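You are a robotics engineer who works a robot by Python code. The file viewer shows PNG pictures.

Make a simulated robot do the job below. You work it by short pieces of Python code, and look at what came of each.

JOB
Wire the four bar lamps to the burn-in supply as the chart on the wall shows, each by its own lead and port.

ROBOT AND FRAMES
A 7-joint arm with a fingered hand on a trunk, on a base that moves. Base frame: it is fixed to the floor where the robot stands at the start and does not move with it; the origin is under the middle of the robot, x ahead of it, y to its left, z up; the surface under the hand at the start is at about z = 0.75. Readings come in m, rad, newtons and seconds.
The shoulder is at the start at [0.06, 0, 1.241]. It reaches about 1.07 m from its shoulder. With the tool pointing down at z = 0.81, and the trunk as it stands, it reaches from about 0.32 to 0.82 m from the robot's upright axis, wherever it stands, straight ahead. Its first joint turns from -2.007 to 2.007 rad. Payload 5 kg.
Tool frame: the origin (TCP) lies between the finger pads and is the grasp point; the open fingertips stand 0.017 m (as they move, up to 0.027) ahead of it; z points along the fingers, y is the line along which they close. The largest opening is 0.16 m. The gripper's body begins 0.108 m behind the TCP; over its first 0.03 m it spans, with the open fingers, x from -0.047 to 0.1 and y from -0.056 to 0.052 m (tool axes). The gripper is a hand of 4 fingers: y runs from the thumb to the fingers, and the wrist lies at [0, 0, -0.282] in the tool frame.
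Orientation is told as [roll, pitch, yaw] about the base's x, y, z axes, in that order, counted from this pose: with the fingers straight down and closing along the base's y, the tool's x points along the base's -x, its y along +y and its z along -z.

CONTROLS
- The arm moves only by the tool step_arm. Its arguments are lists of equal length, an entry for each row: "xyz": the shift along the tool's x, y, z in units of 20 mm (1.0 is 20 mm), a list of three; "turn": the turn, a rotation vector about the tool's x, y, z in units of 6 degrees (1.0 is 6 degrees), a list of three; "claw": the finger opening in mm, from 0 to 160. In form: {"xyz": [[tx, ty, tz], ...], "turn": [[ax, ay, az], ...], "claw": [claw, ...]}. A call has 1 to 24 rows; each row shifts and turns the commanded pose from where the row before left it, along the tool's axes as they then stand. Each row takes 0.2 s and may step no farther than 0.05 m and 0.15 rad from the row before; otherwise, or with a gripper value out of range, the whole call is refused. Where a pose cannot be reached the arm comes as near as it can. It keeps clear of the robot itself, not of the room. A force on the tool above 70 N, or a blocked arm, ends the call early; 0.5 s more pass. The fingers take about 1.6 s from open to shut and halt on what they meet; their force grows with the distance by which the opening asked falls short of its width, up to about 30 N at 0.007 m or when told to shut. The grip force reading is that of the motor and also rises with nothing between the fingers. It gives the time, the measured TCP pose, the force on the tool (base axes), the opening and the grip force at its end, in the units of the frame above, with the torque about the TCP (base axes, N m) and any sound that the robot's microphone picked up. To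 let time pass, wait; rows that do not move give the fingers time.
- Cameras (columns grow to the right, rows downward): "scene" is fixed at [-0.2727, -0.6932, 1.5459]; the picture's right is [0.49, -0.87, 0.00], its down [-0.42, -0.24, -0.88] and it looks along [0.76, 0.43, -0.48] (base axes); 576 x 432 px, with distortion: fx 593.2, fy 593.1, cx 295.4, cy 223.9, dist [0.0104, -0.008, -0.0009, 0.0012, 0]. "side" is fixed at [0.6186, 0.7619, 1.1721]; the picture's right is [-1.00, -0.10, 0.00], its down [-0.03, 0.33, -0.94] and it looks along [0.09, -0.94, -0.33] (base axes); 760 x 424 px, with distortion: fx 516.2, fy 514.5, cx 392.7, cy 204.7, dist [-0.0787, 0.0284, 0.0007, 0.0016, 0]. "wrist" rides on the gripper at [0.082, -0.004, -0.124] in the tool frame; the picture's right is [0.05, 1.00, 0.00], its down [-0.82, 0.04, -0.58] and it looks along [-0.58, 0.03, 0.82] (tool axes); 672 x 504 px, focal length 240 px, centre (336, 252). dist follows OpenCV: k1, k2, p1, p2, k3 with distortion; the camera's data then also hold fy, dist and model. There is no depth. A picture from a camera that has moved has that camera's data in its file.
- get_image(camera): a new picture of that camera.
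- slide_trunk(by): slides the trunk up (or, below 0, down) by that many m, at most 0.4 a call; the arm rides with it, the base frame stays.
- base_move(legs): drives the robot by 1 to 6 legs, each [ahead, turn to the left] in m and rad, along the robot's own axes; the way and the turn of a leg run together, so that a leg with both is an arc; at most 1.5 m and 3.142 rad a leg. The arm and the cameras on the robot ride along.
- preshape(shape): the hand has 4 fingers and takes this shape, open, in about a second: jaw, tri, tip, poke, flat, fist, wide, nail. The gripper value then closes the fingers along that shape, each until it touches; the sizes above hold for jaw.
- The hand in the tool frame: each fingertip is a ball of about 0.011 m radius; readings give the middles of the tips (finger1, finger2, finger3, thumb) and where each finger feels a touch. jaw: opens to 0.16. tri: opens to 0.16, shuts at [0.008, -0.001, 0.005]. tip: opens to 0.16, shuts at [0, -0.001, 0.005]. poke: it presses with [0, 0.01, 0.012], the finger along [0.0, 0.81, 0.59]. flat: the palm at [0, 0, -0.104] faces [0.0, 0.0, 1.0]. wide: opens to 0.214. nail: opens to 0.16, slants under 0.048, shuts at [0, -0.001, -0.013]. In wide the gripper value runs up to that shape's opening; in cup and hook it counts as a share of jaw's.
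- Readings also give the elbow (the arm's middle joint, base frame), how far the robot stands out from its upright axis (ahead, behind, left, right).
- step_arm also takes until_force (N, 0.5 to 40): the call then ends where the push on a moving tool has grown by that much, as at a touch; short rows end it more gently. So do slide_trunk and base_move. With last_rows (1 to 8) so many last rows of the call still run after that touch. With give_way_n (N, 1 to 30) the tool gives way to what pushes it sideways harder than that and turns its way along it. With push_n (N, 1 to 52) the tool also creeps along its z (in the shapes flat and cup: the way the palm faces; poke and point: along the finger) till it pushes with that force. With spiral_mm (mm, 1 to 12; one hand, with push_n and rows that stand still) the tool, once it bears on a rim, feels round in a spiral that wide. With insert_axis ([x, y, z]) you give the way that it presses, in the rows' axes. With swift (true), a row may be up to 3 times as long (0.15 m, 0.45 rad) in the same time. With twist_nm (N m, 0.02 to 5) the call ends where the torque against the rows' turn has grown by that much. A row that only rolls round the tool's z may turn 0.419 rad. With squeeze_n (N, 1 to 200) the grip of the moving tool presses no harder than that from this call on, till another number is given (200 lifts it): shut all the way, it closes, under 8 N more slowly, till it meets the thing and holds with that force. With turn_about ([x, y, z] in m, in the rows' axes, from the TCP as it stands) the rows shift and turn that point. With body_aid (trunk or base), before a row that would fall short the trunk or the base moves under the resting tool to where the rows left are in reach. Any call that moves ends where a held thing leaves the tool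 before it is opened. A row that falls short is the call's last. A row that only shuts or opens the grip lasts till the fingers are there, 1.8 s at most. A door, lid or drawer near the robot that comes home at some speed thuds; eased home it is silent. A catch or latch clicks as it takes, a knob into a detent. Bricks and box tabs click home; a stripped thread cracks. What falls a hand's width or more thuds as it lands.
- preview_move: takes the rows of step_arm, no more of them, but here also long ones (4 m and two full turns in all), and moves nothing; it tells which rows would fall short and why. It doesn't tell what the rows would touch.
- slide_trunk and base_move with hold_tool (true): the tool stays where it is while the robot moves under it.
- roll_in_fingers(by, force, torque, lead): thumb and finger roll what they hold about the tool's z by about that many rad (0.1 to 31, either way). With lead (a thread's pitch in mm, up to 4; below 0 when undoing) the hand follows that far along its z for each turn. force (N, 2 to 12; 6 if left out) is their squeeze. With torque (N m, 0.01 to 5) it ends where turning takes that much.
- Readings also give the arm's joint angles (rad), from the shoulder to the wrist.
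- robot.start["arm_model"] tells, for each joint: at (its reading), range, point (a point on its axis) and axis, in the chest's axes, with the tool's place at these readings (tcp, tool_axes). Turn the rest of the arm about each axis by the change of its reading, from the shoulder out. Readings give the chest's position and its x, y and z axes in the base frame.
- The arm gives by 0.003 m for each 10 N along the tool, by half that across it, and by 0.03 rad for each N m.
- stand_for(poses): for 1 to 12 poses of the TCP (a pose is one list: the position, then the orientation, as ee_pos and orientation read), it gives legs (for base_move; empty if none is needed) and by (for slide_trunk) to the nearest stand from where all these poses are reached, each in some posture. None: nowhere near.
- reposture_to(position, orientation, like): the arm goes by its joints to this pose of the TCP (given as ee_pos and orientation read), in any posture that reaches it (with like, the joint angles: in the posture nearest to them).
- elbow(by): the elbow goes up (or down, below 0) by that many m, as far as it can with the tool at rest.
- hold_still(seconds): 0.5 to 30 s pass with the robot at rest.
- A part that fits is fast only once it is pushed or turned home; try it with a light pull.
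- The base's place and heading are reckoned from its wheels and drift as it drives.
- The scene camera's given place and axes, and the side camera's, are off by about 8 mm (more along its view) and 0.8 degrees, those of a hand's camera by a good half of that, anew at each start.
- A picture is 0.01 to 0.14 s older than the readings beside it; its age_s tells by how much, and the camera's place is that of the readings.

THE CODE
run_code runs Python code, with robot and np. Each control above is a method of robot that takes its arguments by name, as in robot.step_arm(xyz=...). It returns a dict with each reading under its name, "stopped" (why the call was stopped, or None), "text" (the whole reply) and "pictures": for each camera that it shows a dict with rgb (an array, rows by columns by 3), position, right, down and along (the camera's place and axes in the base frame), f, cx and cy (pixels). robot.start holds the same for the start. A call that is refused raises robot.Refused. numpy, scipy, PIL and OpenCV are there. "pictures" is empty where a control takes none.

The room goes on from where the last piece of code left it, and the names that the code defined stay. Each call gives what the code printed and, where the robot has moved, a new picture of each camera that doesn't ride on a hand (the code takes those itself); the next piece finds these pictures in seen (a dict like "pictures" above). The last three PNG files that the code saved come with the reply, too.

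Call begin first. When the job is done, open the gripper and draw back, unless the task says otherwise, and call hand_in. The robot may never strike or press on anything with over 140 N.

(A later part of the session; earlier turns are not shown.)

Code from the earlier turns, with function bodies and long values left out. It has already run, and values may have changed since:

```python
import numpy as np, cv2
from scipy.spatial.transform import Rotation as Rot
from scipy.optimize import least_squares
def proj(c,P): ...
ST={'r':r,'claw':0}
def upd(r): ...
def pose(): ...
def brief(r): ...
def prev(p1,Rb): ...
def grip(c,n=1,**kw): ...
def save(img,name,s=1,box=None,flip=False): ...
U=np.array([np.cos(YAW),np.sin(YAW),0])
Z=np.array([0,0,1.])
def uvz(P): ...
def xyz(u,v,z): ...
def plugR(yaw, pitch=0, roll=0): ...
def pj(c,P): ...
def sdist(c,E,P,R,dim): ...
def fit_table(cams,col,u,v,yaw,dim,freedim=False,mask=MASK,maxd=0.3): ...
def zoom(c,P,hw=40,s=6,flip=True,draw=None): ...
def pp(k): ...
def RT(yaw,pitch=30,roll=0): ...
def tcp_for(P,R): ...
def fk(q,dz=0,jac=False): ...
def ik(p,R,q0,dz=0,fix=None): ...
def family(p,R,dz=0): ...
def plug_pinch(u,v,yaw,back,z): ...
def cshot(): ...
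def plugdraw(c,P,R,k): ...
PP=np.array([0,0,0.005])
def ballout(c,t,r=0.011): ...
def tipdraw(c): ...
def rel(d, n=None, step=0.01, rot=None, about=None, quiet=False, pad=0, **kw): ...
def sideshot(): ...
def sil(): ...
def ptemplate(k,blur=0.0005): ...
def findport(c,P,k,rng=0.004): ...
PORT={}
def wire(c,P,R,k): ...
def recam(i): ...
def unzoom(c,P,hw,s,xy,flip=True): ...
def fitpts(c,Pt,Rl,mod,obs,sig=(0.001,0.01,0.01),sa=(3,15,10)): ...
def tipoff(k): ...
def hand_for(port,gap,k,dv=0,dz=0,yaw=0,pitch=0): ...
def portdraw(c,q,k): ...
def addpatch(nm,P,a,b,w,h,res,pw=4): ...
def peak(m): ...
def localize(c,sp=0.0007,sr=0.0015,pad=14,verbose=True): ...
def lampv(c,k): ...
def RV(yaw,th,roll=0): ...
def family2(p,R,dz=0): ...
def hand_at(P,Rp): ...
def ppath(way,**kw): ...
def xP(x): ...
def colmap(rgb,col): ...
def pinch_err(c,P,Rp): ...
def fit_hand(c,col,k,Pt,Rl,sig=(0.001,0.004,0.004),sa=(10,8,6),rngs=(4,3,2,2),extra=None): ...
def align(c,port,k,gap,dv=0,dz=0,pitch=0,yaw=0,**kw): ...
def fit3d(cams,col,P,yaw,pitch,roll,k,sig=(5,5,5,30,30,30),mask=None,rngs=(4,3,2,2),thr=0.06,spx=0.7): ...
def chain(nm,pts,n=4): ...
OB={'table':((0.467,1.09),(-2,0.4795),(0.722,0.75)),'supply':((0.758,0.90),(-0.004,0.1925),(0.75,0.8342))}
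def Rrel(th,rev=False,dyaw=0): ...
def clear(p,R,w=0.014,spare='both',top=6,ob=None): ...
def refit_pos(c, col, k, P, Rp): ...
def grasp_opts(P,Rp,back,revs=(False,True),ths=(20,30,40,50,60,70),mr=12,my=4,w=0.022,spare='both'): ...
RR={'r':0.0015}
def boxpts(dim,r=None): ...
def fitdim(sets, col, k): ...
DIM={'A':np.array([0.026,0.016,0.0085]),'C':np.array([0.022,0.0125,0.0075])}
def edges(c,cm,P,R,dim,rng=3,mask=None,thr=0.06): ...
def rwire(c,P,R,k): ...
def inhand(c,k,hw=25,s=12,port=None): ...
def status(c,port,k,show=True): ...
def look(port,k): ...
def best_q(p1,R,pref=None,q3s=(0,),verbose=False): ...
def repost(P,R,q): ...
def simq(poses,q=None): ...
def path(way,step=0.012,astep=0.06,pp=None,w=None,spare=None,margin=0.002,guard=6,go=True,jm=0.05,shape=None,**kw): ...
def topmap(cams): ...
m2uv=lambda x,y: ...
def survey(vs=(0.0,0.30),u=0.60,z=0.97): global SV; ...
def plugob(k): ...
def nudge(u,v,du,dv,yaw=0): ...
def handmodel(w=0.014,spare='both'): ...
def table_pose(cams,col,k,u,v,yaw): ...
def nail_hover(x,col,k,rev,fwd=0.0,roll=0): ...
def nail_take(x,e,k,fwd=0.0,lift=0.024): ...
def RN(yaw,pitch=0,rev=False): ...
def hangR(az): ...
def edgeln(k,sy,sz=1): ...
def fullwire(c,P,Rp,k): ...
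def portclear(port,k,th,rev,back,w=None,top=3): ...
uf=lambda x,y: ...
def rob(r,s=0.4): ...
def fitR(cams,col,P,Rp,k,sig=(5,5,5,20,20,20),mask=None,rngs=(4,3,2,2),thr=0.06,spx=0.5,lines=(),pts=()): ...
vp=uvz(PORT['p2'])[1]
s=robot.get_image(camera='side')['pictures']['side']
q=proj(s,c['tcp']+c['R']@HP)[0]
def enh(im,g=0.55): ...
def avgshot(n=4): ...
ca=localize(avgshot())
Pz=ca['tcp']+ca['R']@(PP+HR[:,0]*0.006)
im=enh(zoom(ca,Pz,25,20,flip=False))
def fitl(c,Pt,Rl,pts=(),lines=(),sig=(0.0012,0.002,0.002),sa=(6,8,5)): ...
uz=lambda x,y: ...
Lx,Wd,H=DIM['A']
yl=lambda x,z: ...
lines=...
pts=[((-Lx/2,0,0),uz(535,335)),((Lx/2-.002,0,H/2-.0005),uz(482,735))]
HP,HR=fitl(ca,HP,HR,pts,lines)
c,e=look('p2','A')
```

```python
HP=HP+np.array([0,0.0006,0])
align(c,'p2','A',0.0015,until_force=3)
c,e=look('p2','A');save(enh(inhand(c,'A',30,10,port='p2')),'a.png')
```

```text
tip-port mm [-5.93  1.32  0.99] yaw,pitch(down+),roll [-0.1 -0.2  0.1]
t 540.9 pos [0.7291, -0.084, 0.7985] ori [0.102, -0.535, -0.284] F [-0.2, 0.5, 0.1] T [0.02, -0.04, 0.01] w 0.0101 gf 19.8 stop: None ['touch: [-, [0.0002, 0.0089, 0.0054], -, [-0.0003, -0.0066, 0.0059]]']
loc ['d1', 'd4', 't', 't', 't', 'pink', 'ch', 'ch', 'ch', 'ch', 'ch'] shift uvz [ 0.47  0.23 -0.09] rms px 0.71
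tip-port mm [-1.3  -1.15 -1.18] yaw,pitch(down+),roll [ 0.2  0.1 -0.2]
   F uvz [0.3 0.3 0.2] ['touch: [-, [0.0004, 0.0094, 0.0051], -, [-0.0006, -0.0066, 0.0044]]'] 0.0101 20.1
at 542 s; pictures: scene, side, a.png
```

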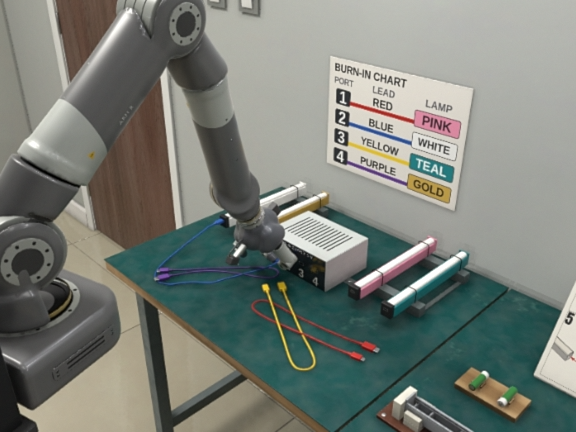

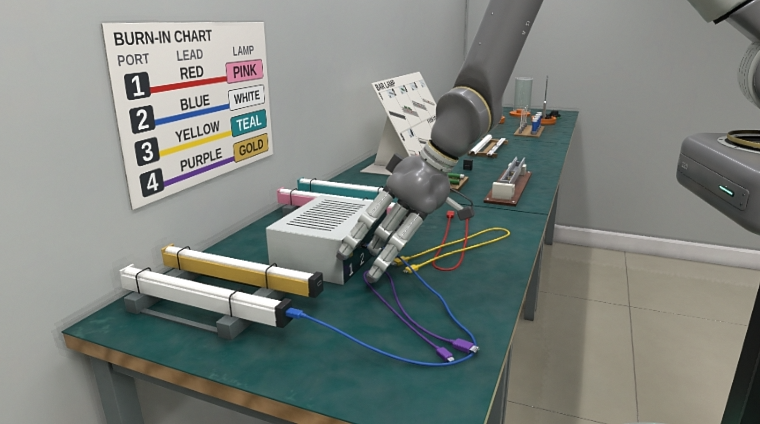

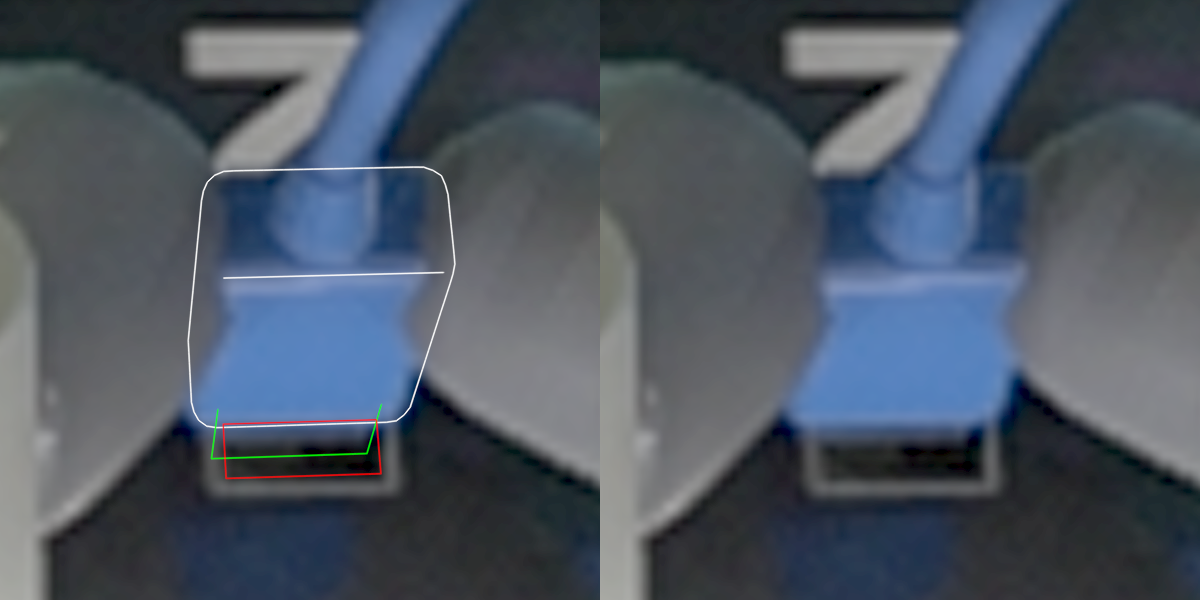

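```python
def trim(port,k,e,gap=None,dv=0,dz=0,tol=0.0004,g=0.6,n=4):
    for i in range(n):
        d=np.array([0 if gap is None else -gap-e[0],dv-e[1],dz-e[2]])
        if np.abs(d[1:]).max()<tol and abs(d[0])<0.001: break
        rel(xyz(*(d*g)),n=2,pad=2,quiet=True,until_force=3)
        c=localize(cshot(),verbose=False);e,_,_=status(c,port,k)
    c,e=look(port,k);return c,e
c,e=trim('p2','A',e)
save(enh(inhand(c,'A',30,10,port='p2')),'a.png')
```

```text
tip-port mm [-1.02  0.54  0.2 ] yaw,pitch(down+),roll [ 0.2  0.1 -0.2]
tip-port mm [-1.06  0.54  0.21] yaw,pitch(down+),roll [ 0.2  0.1 -0.2]
tip-port mm [-1.06  0.54  0.21] yaw,pitch(down+),roll [ 0.2  0.1 -0.2]
tip-port mm [-0.37 -0.1   0.05] yaw,pitch(down+),roll [ 0.2  0.1 -0.2]
loc ['d1', 'd4', 't', 't', 't', 'pink', 'ch', 'ch', 'ch', 'ch'] shift uvz [-0.04  0.61 -0.4 ] rms px 0.05
tip-port mm [-0.35 -0.13  0.06] yaw,pitch(down+),roll [ 0.2  0.1 -0.2]
   F uvz [0.  0.2 0.6] ['touch: [-, [-0.0007, 0.0093, 0.0055], -, [-0.0006, -0.0072, 0.0049]]'] 0.0101 20.1
at 548 s; pictures: scene, side, a.png
```

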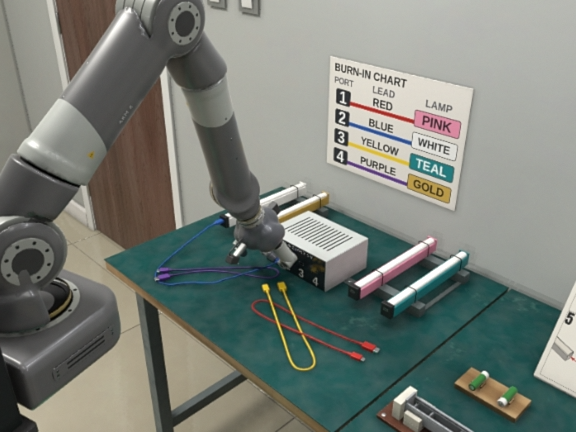

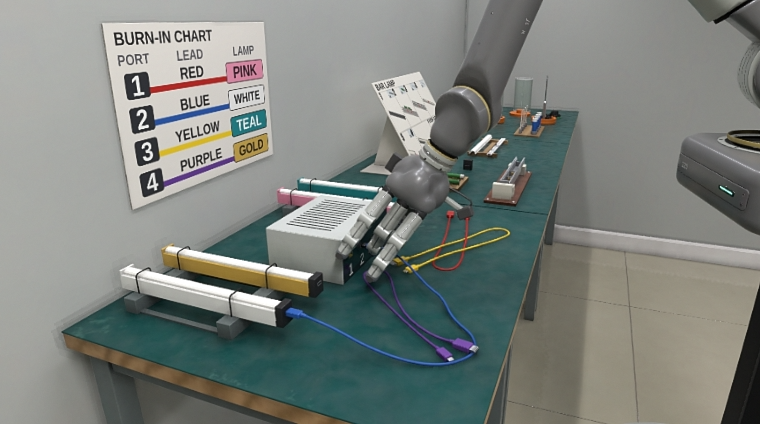

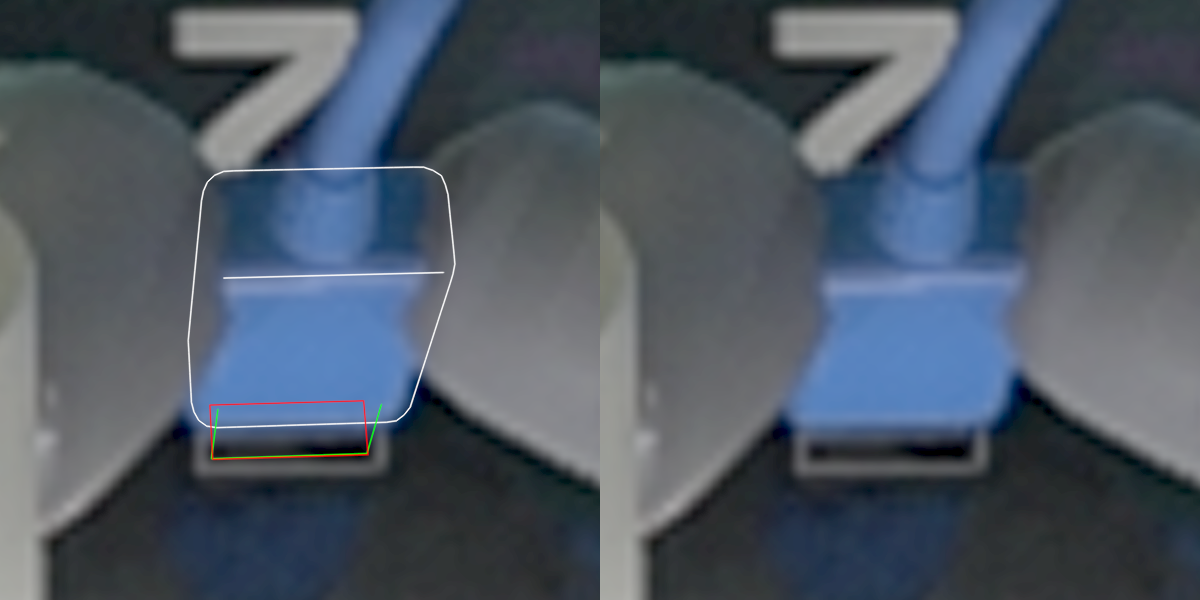

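```python
def feed(port,k,d,F,n=None):
    r=rel(U*d,n=n or max(2,int(abs(d)/0.001)),pad=2,until_force=F,quiet=True)
    ex=[l for l in r['text'].split('\n') if l.startswith(('heard','stopped'))]
    if r['stopped']: grip(ST['claw'],2)
    c=localize(cshot(),verbose=False);e,_,_=status(c,port,k);t=ST['r']['text'].split('\n');mf=[l for l in t if l.startswith('mean force')]
    print('   F',uvz(np.array(eval(mf[0].split(':')[1]))).round(1) if mf else None,[x[:30] for x in ex],[l for l in t if l.startswith(('touch','heard'))],ST['r']['grip_width']);return c,e,r
ims=[]
for i in range(3):
    c,e,r=feed('p2','A',0.003,3);ims.append(enh(inhand(c,'A',30,10,port='p2')))
    if r['stopped']: break
save(np.vstack(ims),'a.png',0.8)
```

```text
tip-port mm [ 1.56 -0.05  0.34] yaw,pitch(down+),roll [ 0.2  0.1 -0.2]
   F [-3.   0.3 -0.2] [] ['touch: [-, [0.0004, 0.009, 0.0051], -, [-0.0003, -0.0073, 0.0045]]'] 0.0101
tip-port mm [3.19 0.47 0.98] yaw,pitch(down+),roll [ 0.2  0.1 -0.2]
   F [0.2 0.4 0.2] ['stopped in row 4: the force on'] ['touch: [-, [0.0002, 0.0095, 0.0046], -, [-0.0004, -0.0065, 0.0052]]'] 0.0101
at 553 s; pictures: scene, side, a.png
```

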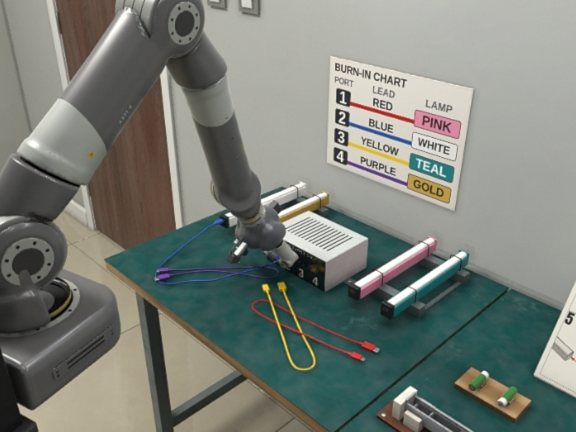

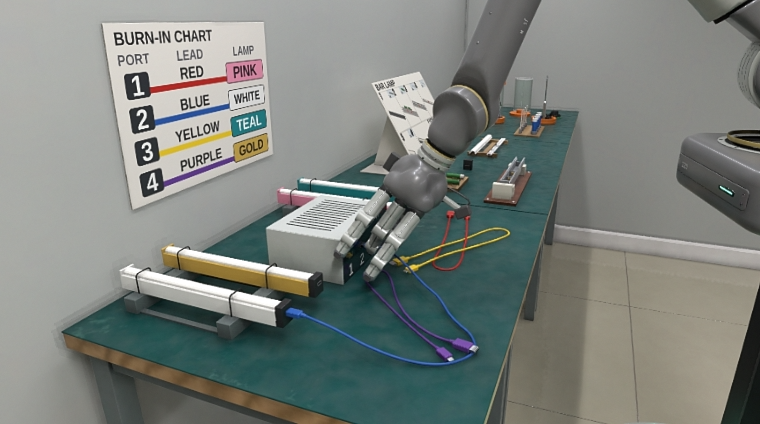

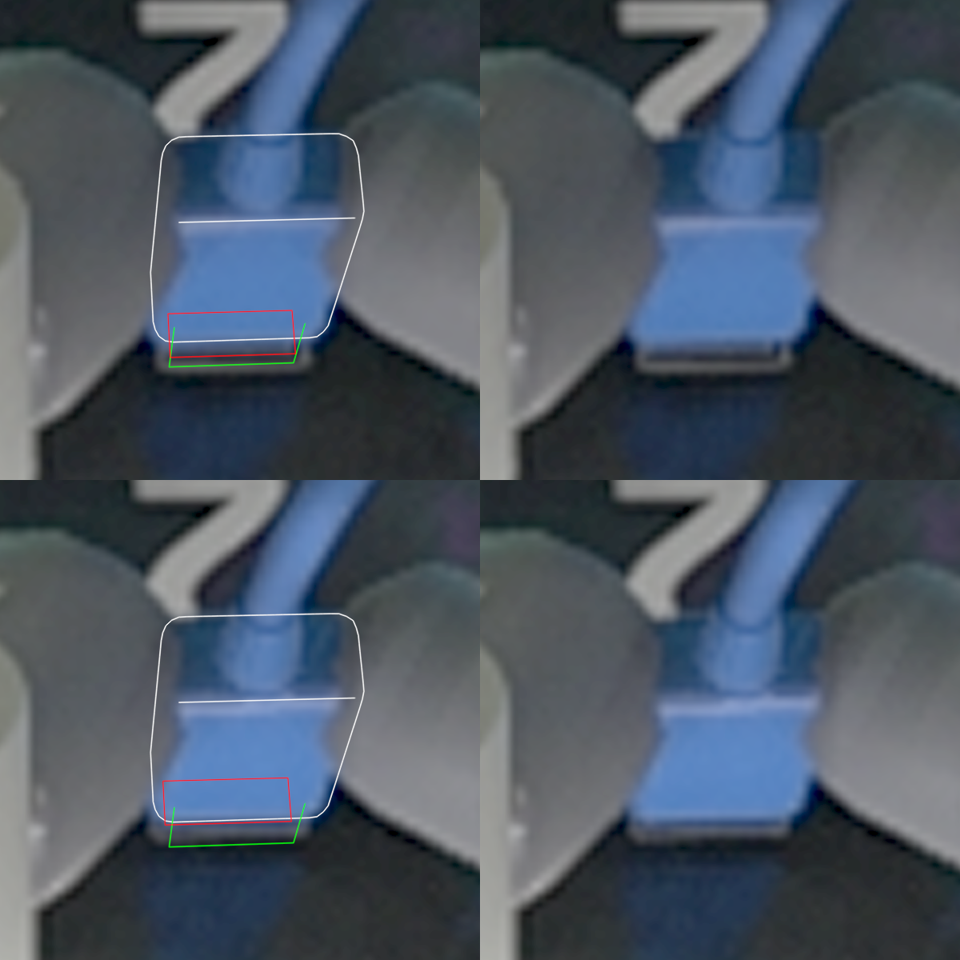

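```python
ims=[]
for i in range(2):
    c,e,r=feed('p2','A',0.003,6);ims.append(enh(inhand(c,'A',30,10,port='p2')))
    if r['stopped']: break
save(np.vstack(ims),'a.png',0.8)
```

```text
tip-port mm [3.53 0.3  0.97] yaw,pitch(down+),roll [ 0.2  0.3 -0.1]
   F [-4.   0.6 -0.4] [] ['touch: [-, [-0.0008, 0.0089, 0.0053], -, [0.0, -0.0072, 0.0045]]'] 0.0101
tip-port mm [4.68 0.33 0.68] yaw,pitch(down+),roll [ 0.2  0.5 -0.1]
   F [-7.8  0.5 -0.1] [] ['touch: [-, [0.0, 0.0092, 0.0046], -, [-0.0001, -0.0071, 0.0045]]'] 0.0101
at 556 s; pictures: scene, side, a.png
```

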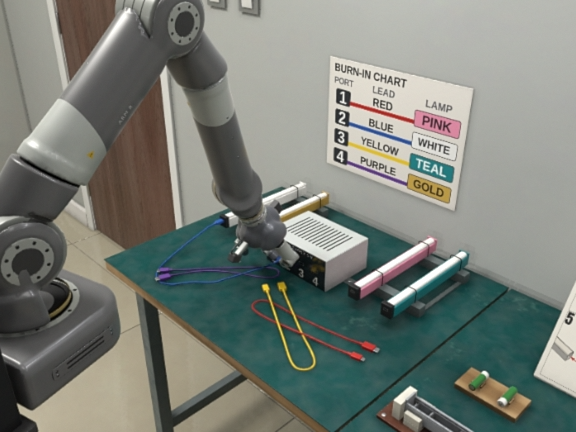

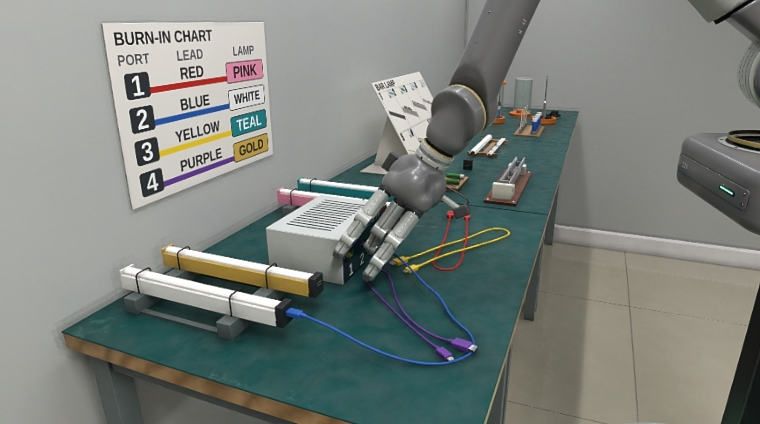

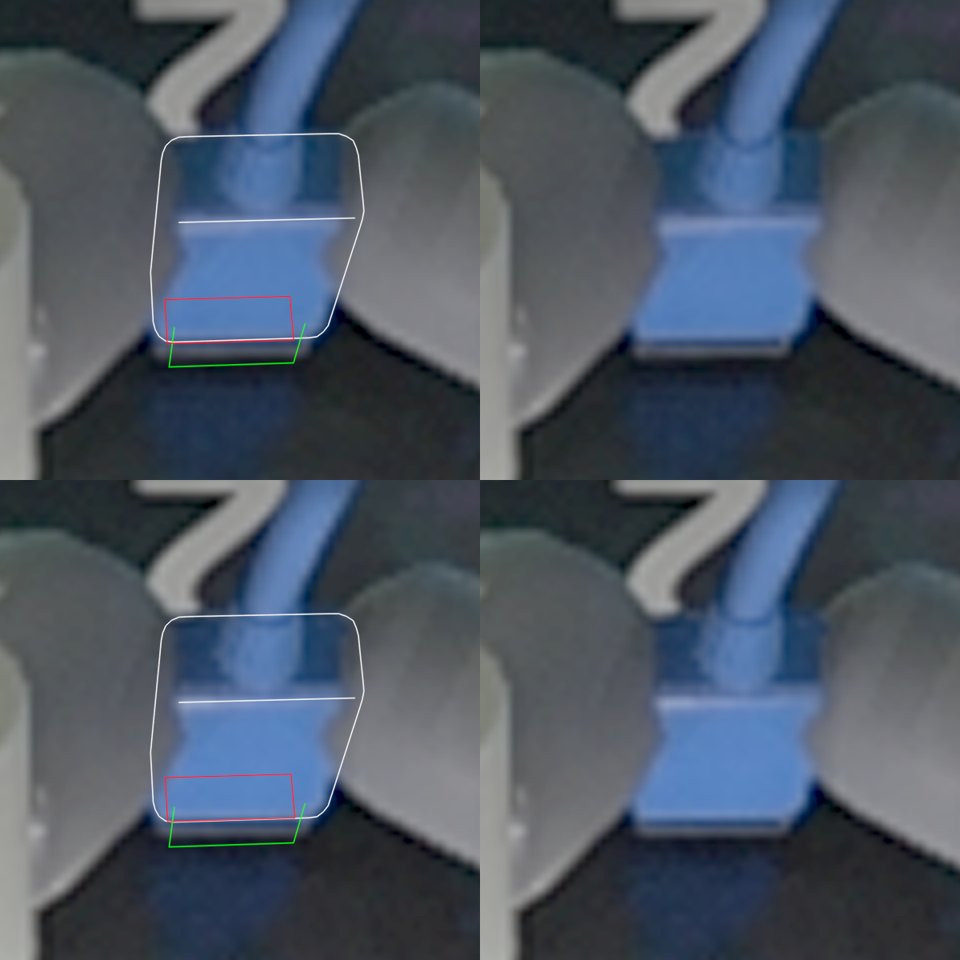

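```python
ims=[]
for i in range(2):
    c,e,r=feed('p2','A',0.0025,6);ims.append(enh(inhand(c,'A',30,10,port='p2')))
    if r['stopped'] or 'heard' in r['text']: break
save(np.vstack(ims),'a.png',0.8)
```

```text
tip-port mm [ 5.99  0.44 -0.37] yaw,pitch(down+),roll [ 0.2  0.5 -0.1]
   F [-10.7   0.5   0.7] [] ['touch: [-, [0.0, 0.0093, 0.0048], -, [-0.0004, -0.0066, 0.0055]]'] 0.0102
tip-port mm [9.8  0.44 0.4 ] yaw,pitch(down+),roll [ 0.2  0.5 -0.1]
   F [-9.4 -0.4  0.7] ['heard: snap'] ['touch: [-, [0.0003, 0.0086, 0.0054], -, [-0.0002, -0.0068, 0.0044]]'] 0.0102
at 559 s; pictures: scene, side, a.png
```

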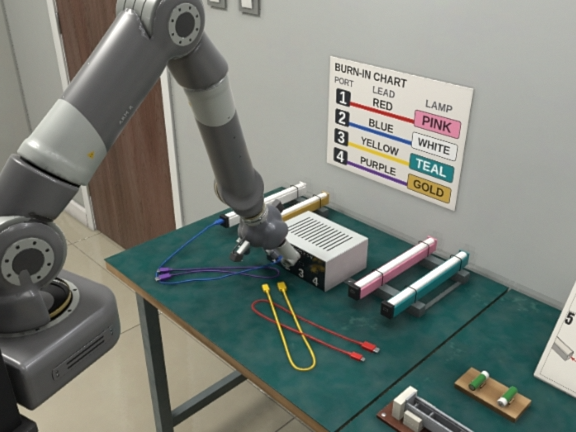

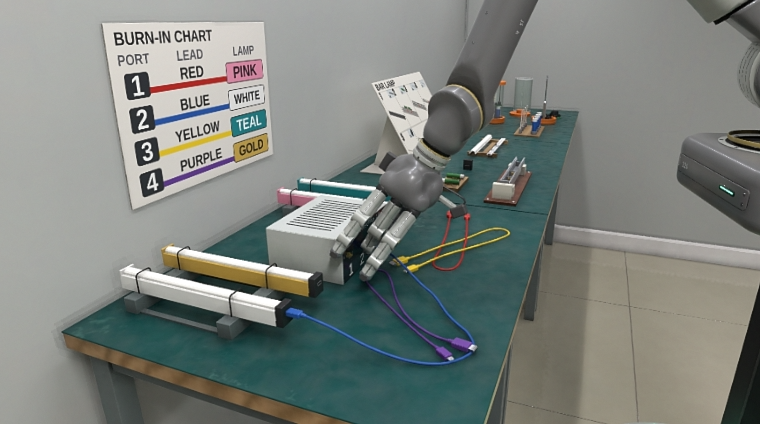

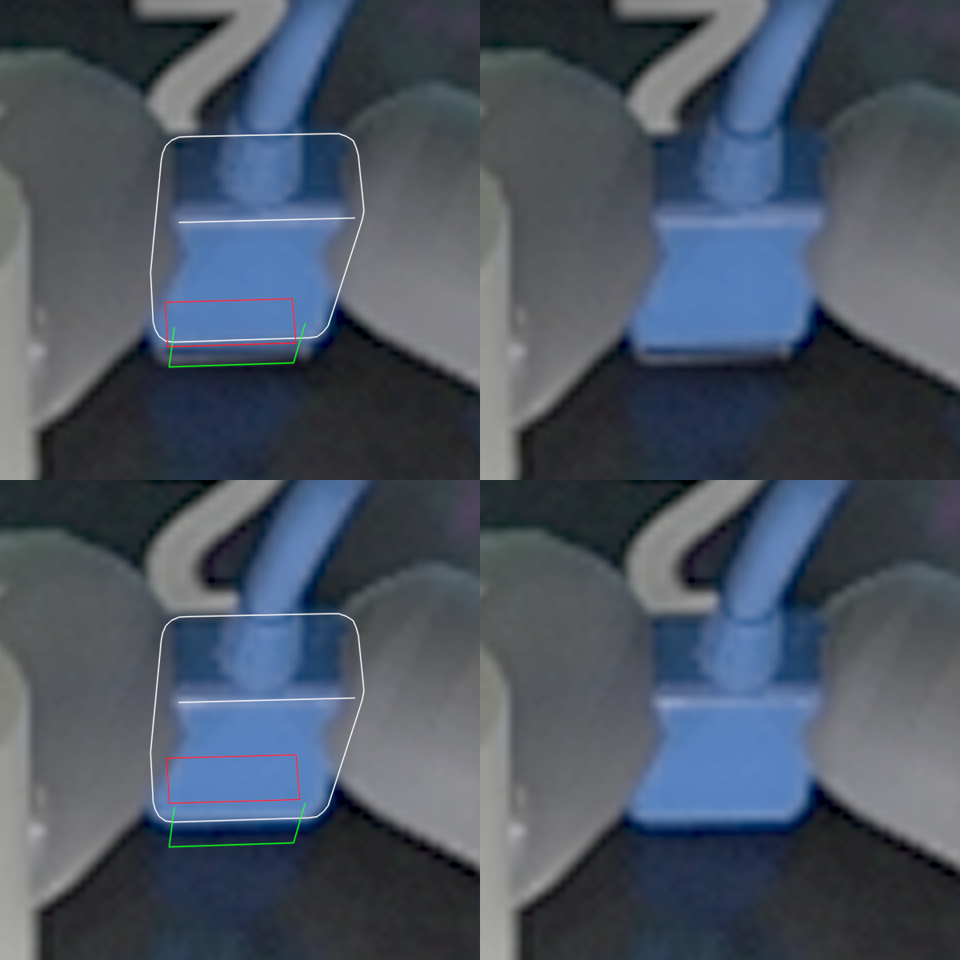

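```python
c,e,r=feed('p2','A',0.002,5)
c,e,r=feed('p2','A',-0.005,30)
c,e,r=feed('p2','A',-0.003,30)
save(enh(inhand(c,'A',30,10,port='p2')),'a.png')
```

```text
tip-port mm [9.93 0.45 0.39] yaw,pitch(down+),roll [ 0.2  0.6 -0.1]
   F [-10.8  -0.9   0.5] [] ['touch: [-, [-0.0001, 0.0087, 0.0048], -, [0.0002, -0.0064, 0.004]]'] 0.0102
tip-port mm [9.47 0.59 0.33] yaw,pitch(down+),roll [ 0.1  0.3 -0.1]
   F [-3.7 -1.4  1.2] [] ['touch: [-, [0.0003, 0.0086, 0.005], -, [0.0, -0.0064, 0.0053]]'] 0.0102
tip-port mm [9.19 0.38 1.06] yaw,pitch(down+),roll [ 0.2  0.  -0.2]
   F [-0.1  0.6 -0.8] [] ['touch: [-, [-0.0002, 0.0092, 0.0056], -, [-0.0005, -0.0062, 0.0044]]'] 0.0102
at 564 s; pictures: scene, side, a.png
```

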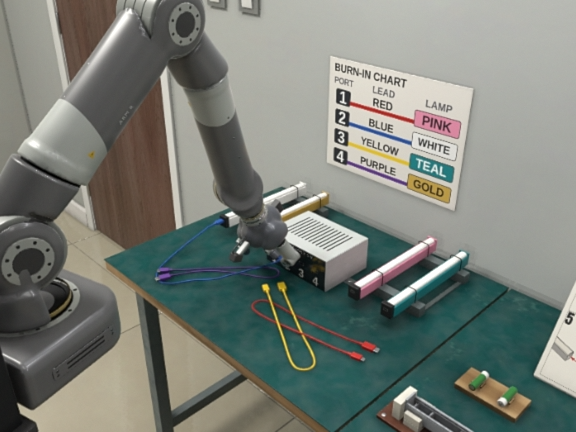

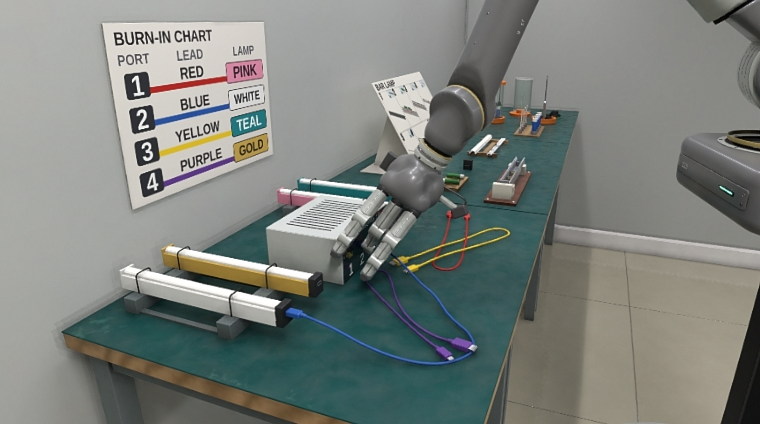

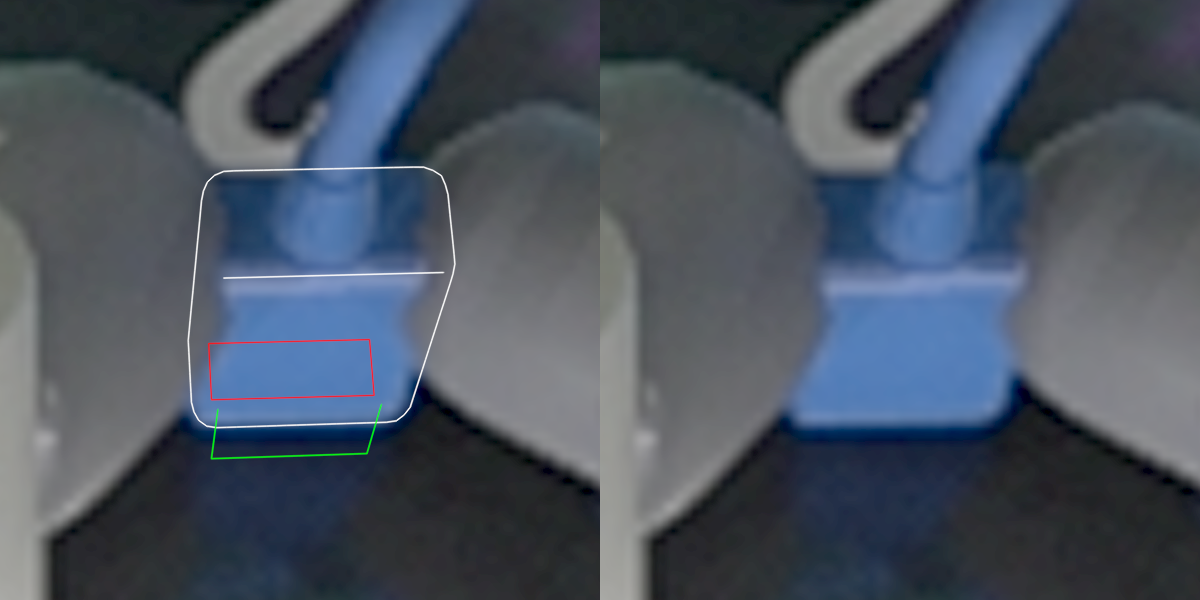

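```python
c,e,r=feed('p2','A',-0.002,30)
c,e,r=feed('p2','A',0.003,30)
r=grip(24,2,squeeze_n=200);brief(r)
p,R=pose()
r=rel(-R[:,2]*0.03-U*0.003,n=3,until_force=4)
OB.update(plugob('p2'))
p,R=pose();path([(p+R@PP+Z*0.06,R)],guard=0,step=0.03)
c=localize(cshot());save(zoom(c,PORT['p2']-U*0.01,45,8,flip=True,draw=rwire(c,PORT['p2']-U*0.013,plugR(0),'A')),'a.png')
grip(160);survey()
```

```text
tip-port mm [8.8  0.29 1.09] yaw,pitch(down+),roll [ 0.2 -0.1 -0.2]
   F [ 5.3  1.4 -0.4] [] ['touch: [-, [-0.0001, 0.0083, 0.0048], -, [-0.0009, -0.0071, 0.0055]]'] 0.0102
tip-port mm [9.25 0.83 1.05] yaw,pitch(down+),roll [ 0.1  0.2 -0.2]
   F [-1.8 -1.4 -1.4] [] ['touch: [-, [0.0001, 0.0088, 0.0053], -, [-0.0007, -0.0071, 0.0052]]'] 0.0102
t 569.4 pos [0.7408, -0.0845, 0.8004] ori [0.104, -0.535, -0.284] F [0.1, 0.3, 0.0] T [0.02, 0.02, 0.02] w 0.0236 gf 0.1 stop: None ['mean force: [-1.23, -0.13, -0.36]']
t 571.0 pos [0.7212, -0.0843, 0.8256] ori [0.103, -0.538, -0.285] F [-0.6, -0.3, -0.2] T [0.01, -0.01, 0.01] w 0.0236 gf 0.0 stop: None []
rows 2 least clearance ('tnail/supply', 24.3, 1) joint margin (0.39, 4) q end [ 0.3  0.5  0.1  2.2  0.3 -0.  -1.8]
t 571.9 pos [0.7198, -0.0829, 0.8853] ori [0.103, -0.537, -0.285] F [-0.7, 0.0, -0.5] T [0.01, 0.03, 0.02] w 0.0236 gf 0.0 stop: None []
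   q [0.278, 0.454, 0.129, 2.173, 0.29, -0.03, -1.77]
loc ['d1', 'p1', 'd3', 'p3', 'd4', 'p4', 't', 't', 't', 't', 't', 'gold', 'pink', 'ch', 'ch', 'ch', 'ch', 'ch', 'ch', 'ch', 'ch', 'ch', 'ch', 'ch'] shift uvz [ 0.8   0.16 -0.07] rms px 0.26
rows 6 least clearance ('tnail/supply', 62.2, 1) joint margin (0.42, 4) q end [ 0.2  0.3 -0.2  1.9 -0.3  1.2 -2. ]
t 575.4 pos [0.5815, -0.1604, 0.9749] ori [0.005, 0.137, -0.271] F [0.3, 0.4, 0.0] T [-0.01, -0.01, 0.0] w 0.1601 gf 0.0 stop: None []
   q [0.18, 0.349, -0.201, 1.899, -0.267, 1.222, -2.051]
rows 9 least clearance ('', 99, 0) joint margin (0.66, 2) q end [-0.2  0.5 -0.   1.7 -0.3  1.3 -1.5]
t 578.2 pos [0.6577, 0.1266, 0.9745] ori [-0.003, 0.141, -0.274] F [0.3, 0.5, 0.1] T [-0.02, 0.04, 0.02] w 0.1601 gf 0.0 stop: None []
   q [-0.253, 0.48, -0.052, 1.689, -0.267, 1.3, -1.504]
at 579 s; pictures: scene, side, a.png, map.png
```

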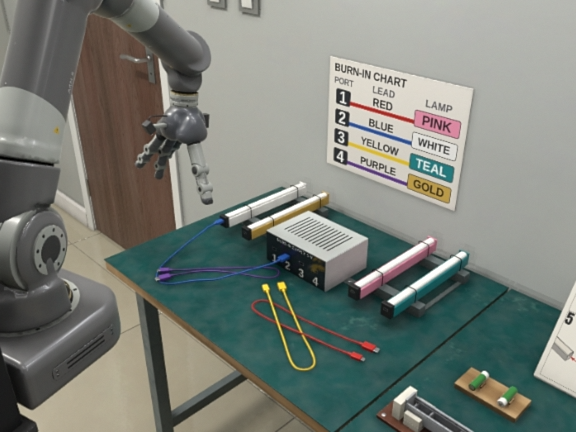

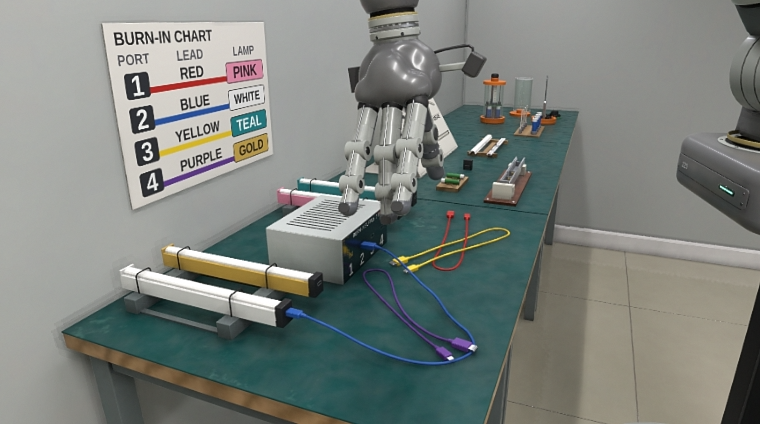

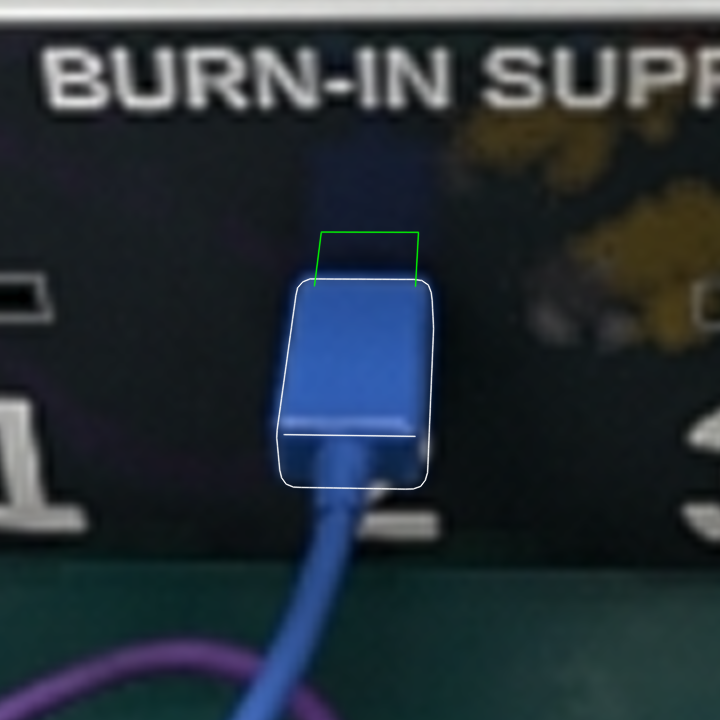

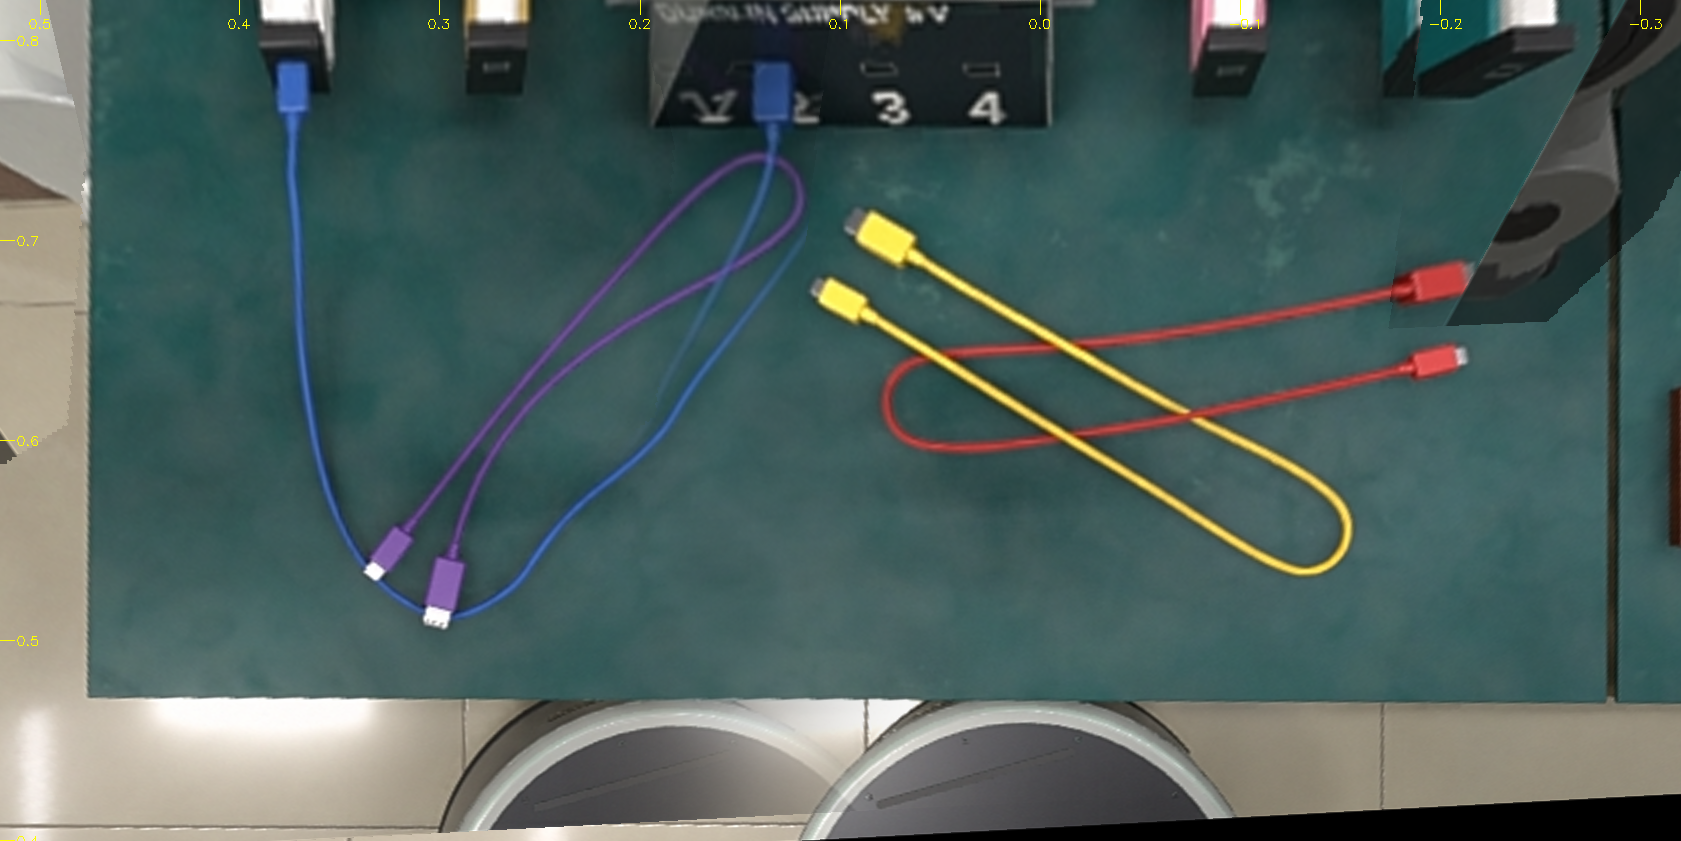

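```python
import io,contextlib
def quiet(f,*a,**k):
    with contextlib.redirect_stdout(io.StringIO()): return f(*a,**k)
def staged(v,psi,s,back=0.005):
    d=min(70,1.15*s*1000);h=plugR(psi)[:,0]
    Pp=xyz(0.467,v,0.752)+(s-back)*(h*np.cos(np.radians(.8*d))-Z*np.sin(np.radians(.8*d)));return Pp,plugR(psi,-d)
TB={'table':OB['table']}
for s in (0.028,0.035,0.045,0.055,0.065):
    for psi in (180,190,200,210,220):
        Pp,Rp_=staged(-0.2,psi,s);o=[]
        for th in (0,20,35,45,55):
            b=max((clear(Pp-R_@PP,R_,0.019,'both',1,ob=TB)[0][::-1]+(dr,) for dr in(-8,0,8) for R_ in [Rp_@Rot.from_euler('x',dr,degrees=True).as_matrix()@Rrel(th,True)]))
            o.append('%5.1f %-5s'%(b[0],b[1][:2]))
        print(s,psi,' '.join(o))
```

```text
0.028 180   5.1 tn     -1.0 f3     -8.8 f3    -13.2 f3    -11.7 f3   
0.028 190   2.3 tn      2.2 th     -1.3 th     -4.0 th     -6.7 th   
0.028 200  -1.2 tn      1.2 th     -0.4 th     -3.2 f3     -6.2 th   
0.028 210  -6.4 tn     -4.0 th     -5.7 th     -6.9 th     -8.2 th   
0.028 220 -11.4 tn     -9.4 th     -9.6 th     -9.8 th    -10.1 th   
0.035 180   8.4 f3     -1.9 f3     -7.3 f3     -7.7 f3     -9.6 f3   
0.035 190   5.9 tn      6.9 tn      3.9 th      0.1 th     -3.7 th   
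0.035 200   2.7 tn      5.4 tn      4.9 th      2.3 th     -1.3 f3   
0.035 210  -2.8 tn     -0.4 tn     -1.4 th     -3.6 th     -6.0 th   
0.035 220  -8.2 tn     -6.1 tn     -7.7 th     -8.9 th    -10.2 th   
0.045 180  11.7 tn      3.9 f3      0.5 f3     -0.7 f3     -3.4 f3   
0.045 190   9.5 tn     11.2 tn     11.0 th      6.6 th      1.1 th   
0.045 200   6.7 tn      8.7 tn     10.7 th      8.8 th      4.8 th   
0.045 210   0.9 tn      3.1 tn      4.6 th      1.0 th     -2.7 th   
0.045 220  -3.4 th     -1.5 th     -4.0 th     -7.1 th    -10.1 th   
0.055 180  16.2 tn     10.8 f3      6.1 f3      3.9 f3      2.6 f3   
0.055 190  13.9 tn     15.2 f3     14.2 th     12.8 th      7.3 f3   
0.055 200  10.8 tn     13.8 th     13.6 th     12.2 f3     10.4 th   
0.055 210   7.0 tn      8.0 th      7.7 th      6.4 th      0.9 th   
0.055 220   2.1 th      1.8 th      0.4 th     -4.2 th     -9.0 th   
0.065 180  23.8 tn     15.9 f3     10.5 f3      7.8 f3      7.0 f3   
0.065 190  21.9 tn     21.2 th     19.6 th     17.0 th     12.2 th   
0.065 200  19.4 tn     20.3 th     17.8 f3     16.4 f3     14.6 f3   
0.065 210  15.6 th     15.1 th     12.8 th     10.3 th      5.1 th   
0.065 220  10.8 th      7.6 th      4.2 th     -0.7 th     -7.1 th
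at 579 s; pictures: none, as the robot has not moved
```

```python
for v in (-0.3,-0.2,-0.1,0.0,0.1,0.2,0.3):
    for th in (20,45):
        Pp,Rp_=staged(v,200,0.05);R_=Rp_@Rrel(th,True)
        t=prev(Pp-R_@PP,R_);print(v,th,[q.round(1).tolist() for q in best_q(Pp-R_@PP,R_)],t[:330].replace('\n',' | ').split('fingertips')[0])
```

```text
-0.3 20 [[1.5, 0.9, 0.0, 2.1, -1.6, -0.8, -1.1], [1.5, 0.9, 0.0, 2.1, 1.1, 0.8, 1.6]] every row is in reach | 
-0.3 45 [[1.3, 0.8, 0.0, 2.1, -2.3, -0.4, -0.4], [1.3, 0.8, 0.0, 2.1, 0.7, 0.4, 2.5]] every row is in reach | 
-0.2 20 [[1.4, 0.9, 0.0, 2.3, -1.3, -0.8, -1.5], [1.4, 0.9, 0.0, 2.3, 1.5, 0.8, 1.3]] would fall short: row 7, 8, 9, 10, 11, 12 (row 7: joint 4 at its end (1 is at the shoulder); short by 0.029 m and 0.052 rad; another posture of the arm reaches the last pose; with body_aid the robot looks for a place from which the rows are in reach) | 
-0.2 45 [[1.1, 0.7, 0.0, 2.3, -1.6, -0.2, -1.0], [1.1, 0.7, 0.0, 2.3, 1.4, 0.2, 2.0]] every row is in reach | 
-0.1 20 [[1.3, 0.9, 0.0, 2.6, -0.8, -0.9, -1.8], [1.3, 0.9, 0.0, 2.6, 1.9, 0.9, 0.9]] would fall short: row 7, 8, 9, 10, 11, 12 (row 7: joint 4 at its end (1 is at the shoulder); short by 0.029 m and 0.052 rad; another posture of the arm reaches the last pose; with body_aid the robot looks for a place from which the rows are in reach) | 
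-0.1 45 [[0.9, 0.7, 0.0, 2.5, -0.7, -0.3, -1.7], [0.9, 0.7, 0.0, 2.5, 2.3, 0.3, 1.3]] every row is in reach | 
0.0 20 [] would fall short: row 7, 8, 9, 10, 11, 12 (row 7: joint 4 at its end (1 is at the shoulder); short by 0.018 m and 0.035 rad; the last pose is in reach with the trunk moved by 0.1 m; with body_aid the robot looks for a place from which the rows are in reach) | 
0.0 45 [] would fall short: row 10, 11, 12 (row 10: joint 4 at its end (1 is at the shoulder); short by 0.019 m and 0.017 rad; the last pose is in reach with the trunk moved by 0.05 m; with body_aid the robot looks for a place from which the rows are in reach) | 
0.1 20 [] would fall short: row 8, 9, 10, 11, 12 (row 8: joint 4 at its end (1 is at the shoulder); short by 0.03 m and 0.07 rad; the last pose is in reach with the trunk moved by 0.1 m; with body_aid the robot looks for a place from which the rows are in reach) | 
0.1 45 [] would fall short: row 11, 12 (row 11: joint 4 at its end (1 is at the shoulder); short by 0.031 m and 0.052 rad; the last pose is in reach with the trunk moved by 0.1 m; with body_aid the robot looks for a place from which the rows are in reach) | 
0.2 20 [] would fall short: row 8, 9, 10, 11, 12 (row 8: joint 4 at its end (1 is at the shoulder); short by 0.005 m and 0.017 rad; the last pose is in reach with the trunk moved by 0.1 m; with body_aid the robot looks for a place from which the rows are in reach) | 
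0.2 45 [] would fall short: row 12 (row 12: joint 4 at its end (1 is at the shoulder); short by 0.008 m and 0.017 rad; the last pose is in reach with the trunk moved by 0.05 m; with body_aid the robot looks for a place from which the rows are in reach) | 
0.3 20 [] would fall short: row 11, 12 (row 11: joint 4 at its end (1 is at the shoulder); short by 0.025 m and 0.07 rad; the last pose is in reach with the trunk moved by 0.05 m; with body_aid the robot looks for a place from which the rows are in reach) | 
0.3 45 [[-0.5, 0.7, 0.0, 2.4, -2.7, 0.2, 1.4], [-0.5, 0.7, 0.0, 2.4, 0.5, -0.2, -1.6]] every row is in reach |
at 579 s; pictures: scene, side
```

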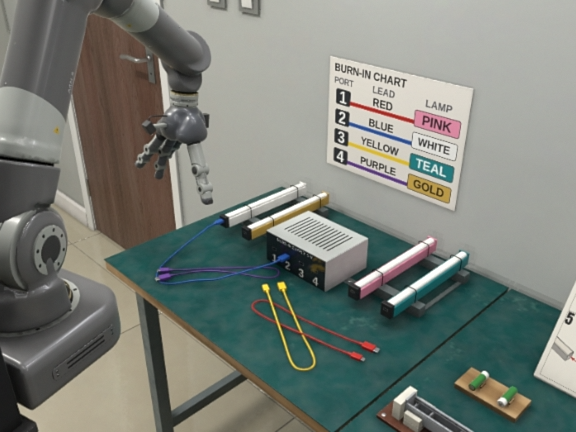

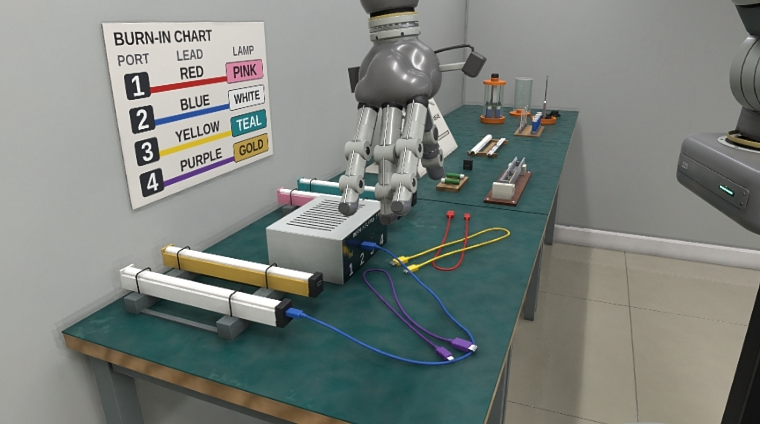

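```python
r=upd(robot.slide_trunk(by=0.08));brief(r)
def sweep(pts,yaw,lift=0.0012):
    R=RT(yaw,0);u,v=pts[0]
    path([(xyz(u,v,0.80),R)],step=0.02,astep=0.12,guard=4)
    path([(xyz(u,v,0.772),R)],step=0.015,guard=3)
    r=rel([0,0,-0.014],n=7,until_force=2,quiet=True);print('touch z',round(pose()[0][2],4),[l for l in r['text'].split('\n') if l.startswith('touch')]);rel([0,0,lift],quiet=True)
    for a,b in zip(pts[:-1],pts[1:]):
        r=rel(xyz(b[0]-a[0],b[1]-a[1],0),step=0.006,until_force=4,quiet=True)
        if r['stopped']: brief(r);break
    rel(Z*0.06,n=3,quiet=True)
grip(5)
for yw in (150,):
    for pt in ((0.676,0.078),(0.64,0.108),(0.57,0.125)): print(clear(xyz(*pt,0.764)-RT(yw,0)@PP,RT(yw,0),0.005,'open',5))
    path([(xyz(0.66,0.1,0.92),RT(yw-90,0)),(xyz(0.66,0.1,0.90),RT(yw,0))],go=False)
    path([(xyz(0.66,0.1,0.92),RT(yw-240,0)),(xyz(0.66,0.1,0.90),RT(yw,0))],go=False)
```

```text
t 580.2 pos [0.6576, 0.1262, 1.0533] ori [-0.001, 0.143, -0.274] F [-0.4, 0.7, 0.4] T [-0.01, 0.0, 0.02] w 0.1601 gf 0.0 stop: None []
[('tnail/table', -0.5), ('fnail/table', 0.5), ('f2/table', 2.3), ('thumb/table', 2.5), ('thumb/p2_boot', 10.4)]
[('tnail/table', -0.5), ('fnail/table', 0.5), ('f2/table', 2.3), ('thumb/table', 2.5), ('f1open/table', 22.5)]
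[('tnail/table', -0.5), ('fnail/table', 0.5), ('f2/table', 2.3), ('thumb/table', 2.5), ('f1open/table', 22.5)]
rows 48 least clearance ('tnail/supply', 95.9, 42) joint margin (-0.91, 7) q end [ 0.5  0.7  0.4  1.9 -0.7  0.8 -3.9]
rows 62 least clearance ('f1open/supply', 84.9, 44) joint margin (0.67, 4) q end [-0.6  0.9 -0.9  1.9  0.7  1.   1.2]
at 584 s; pictures: scene, side
```

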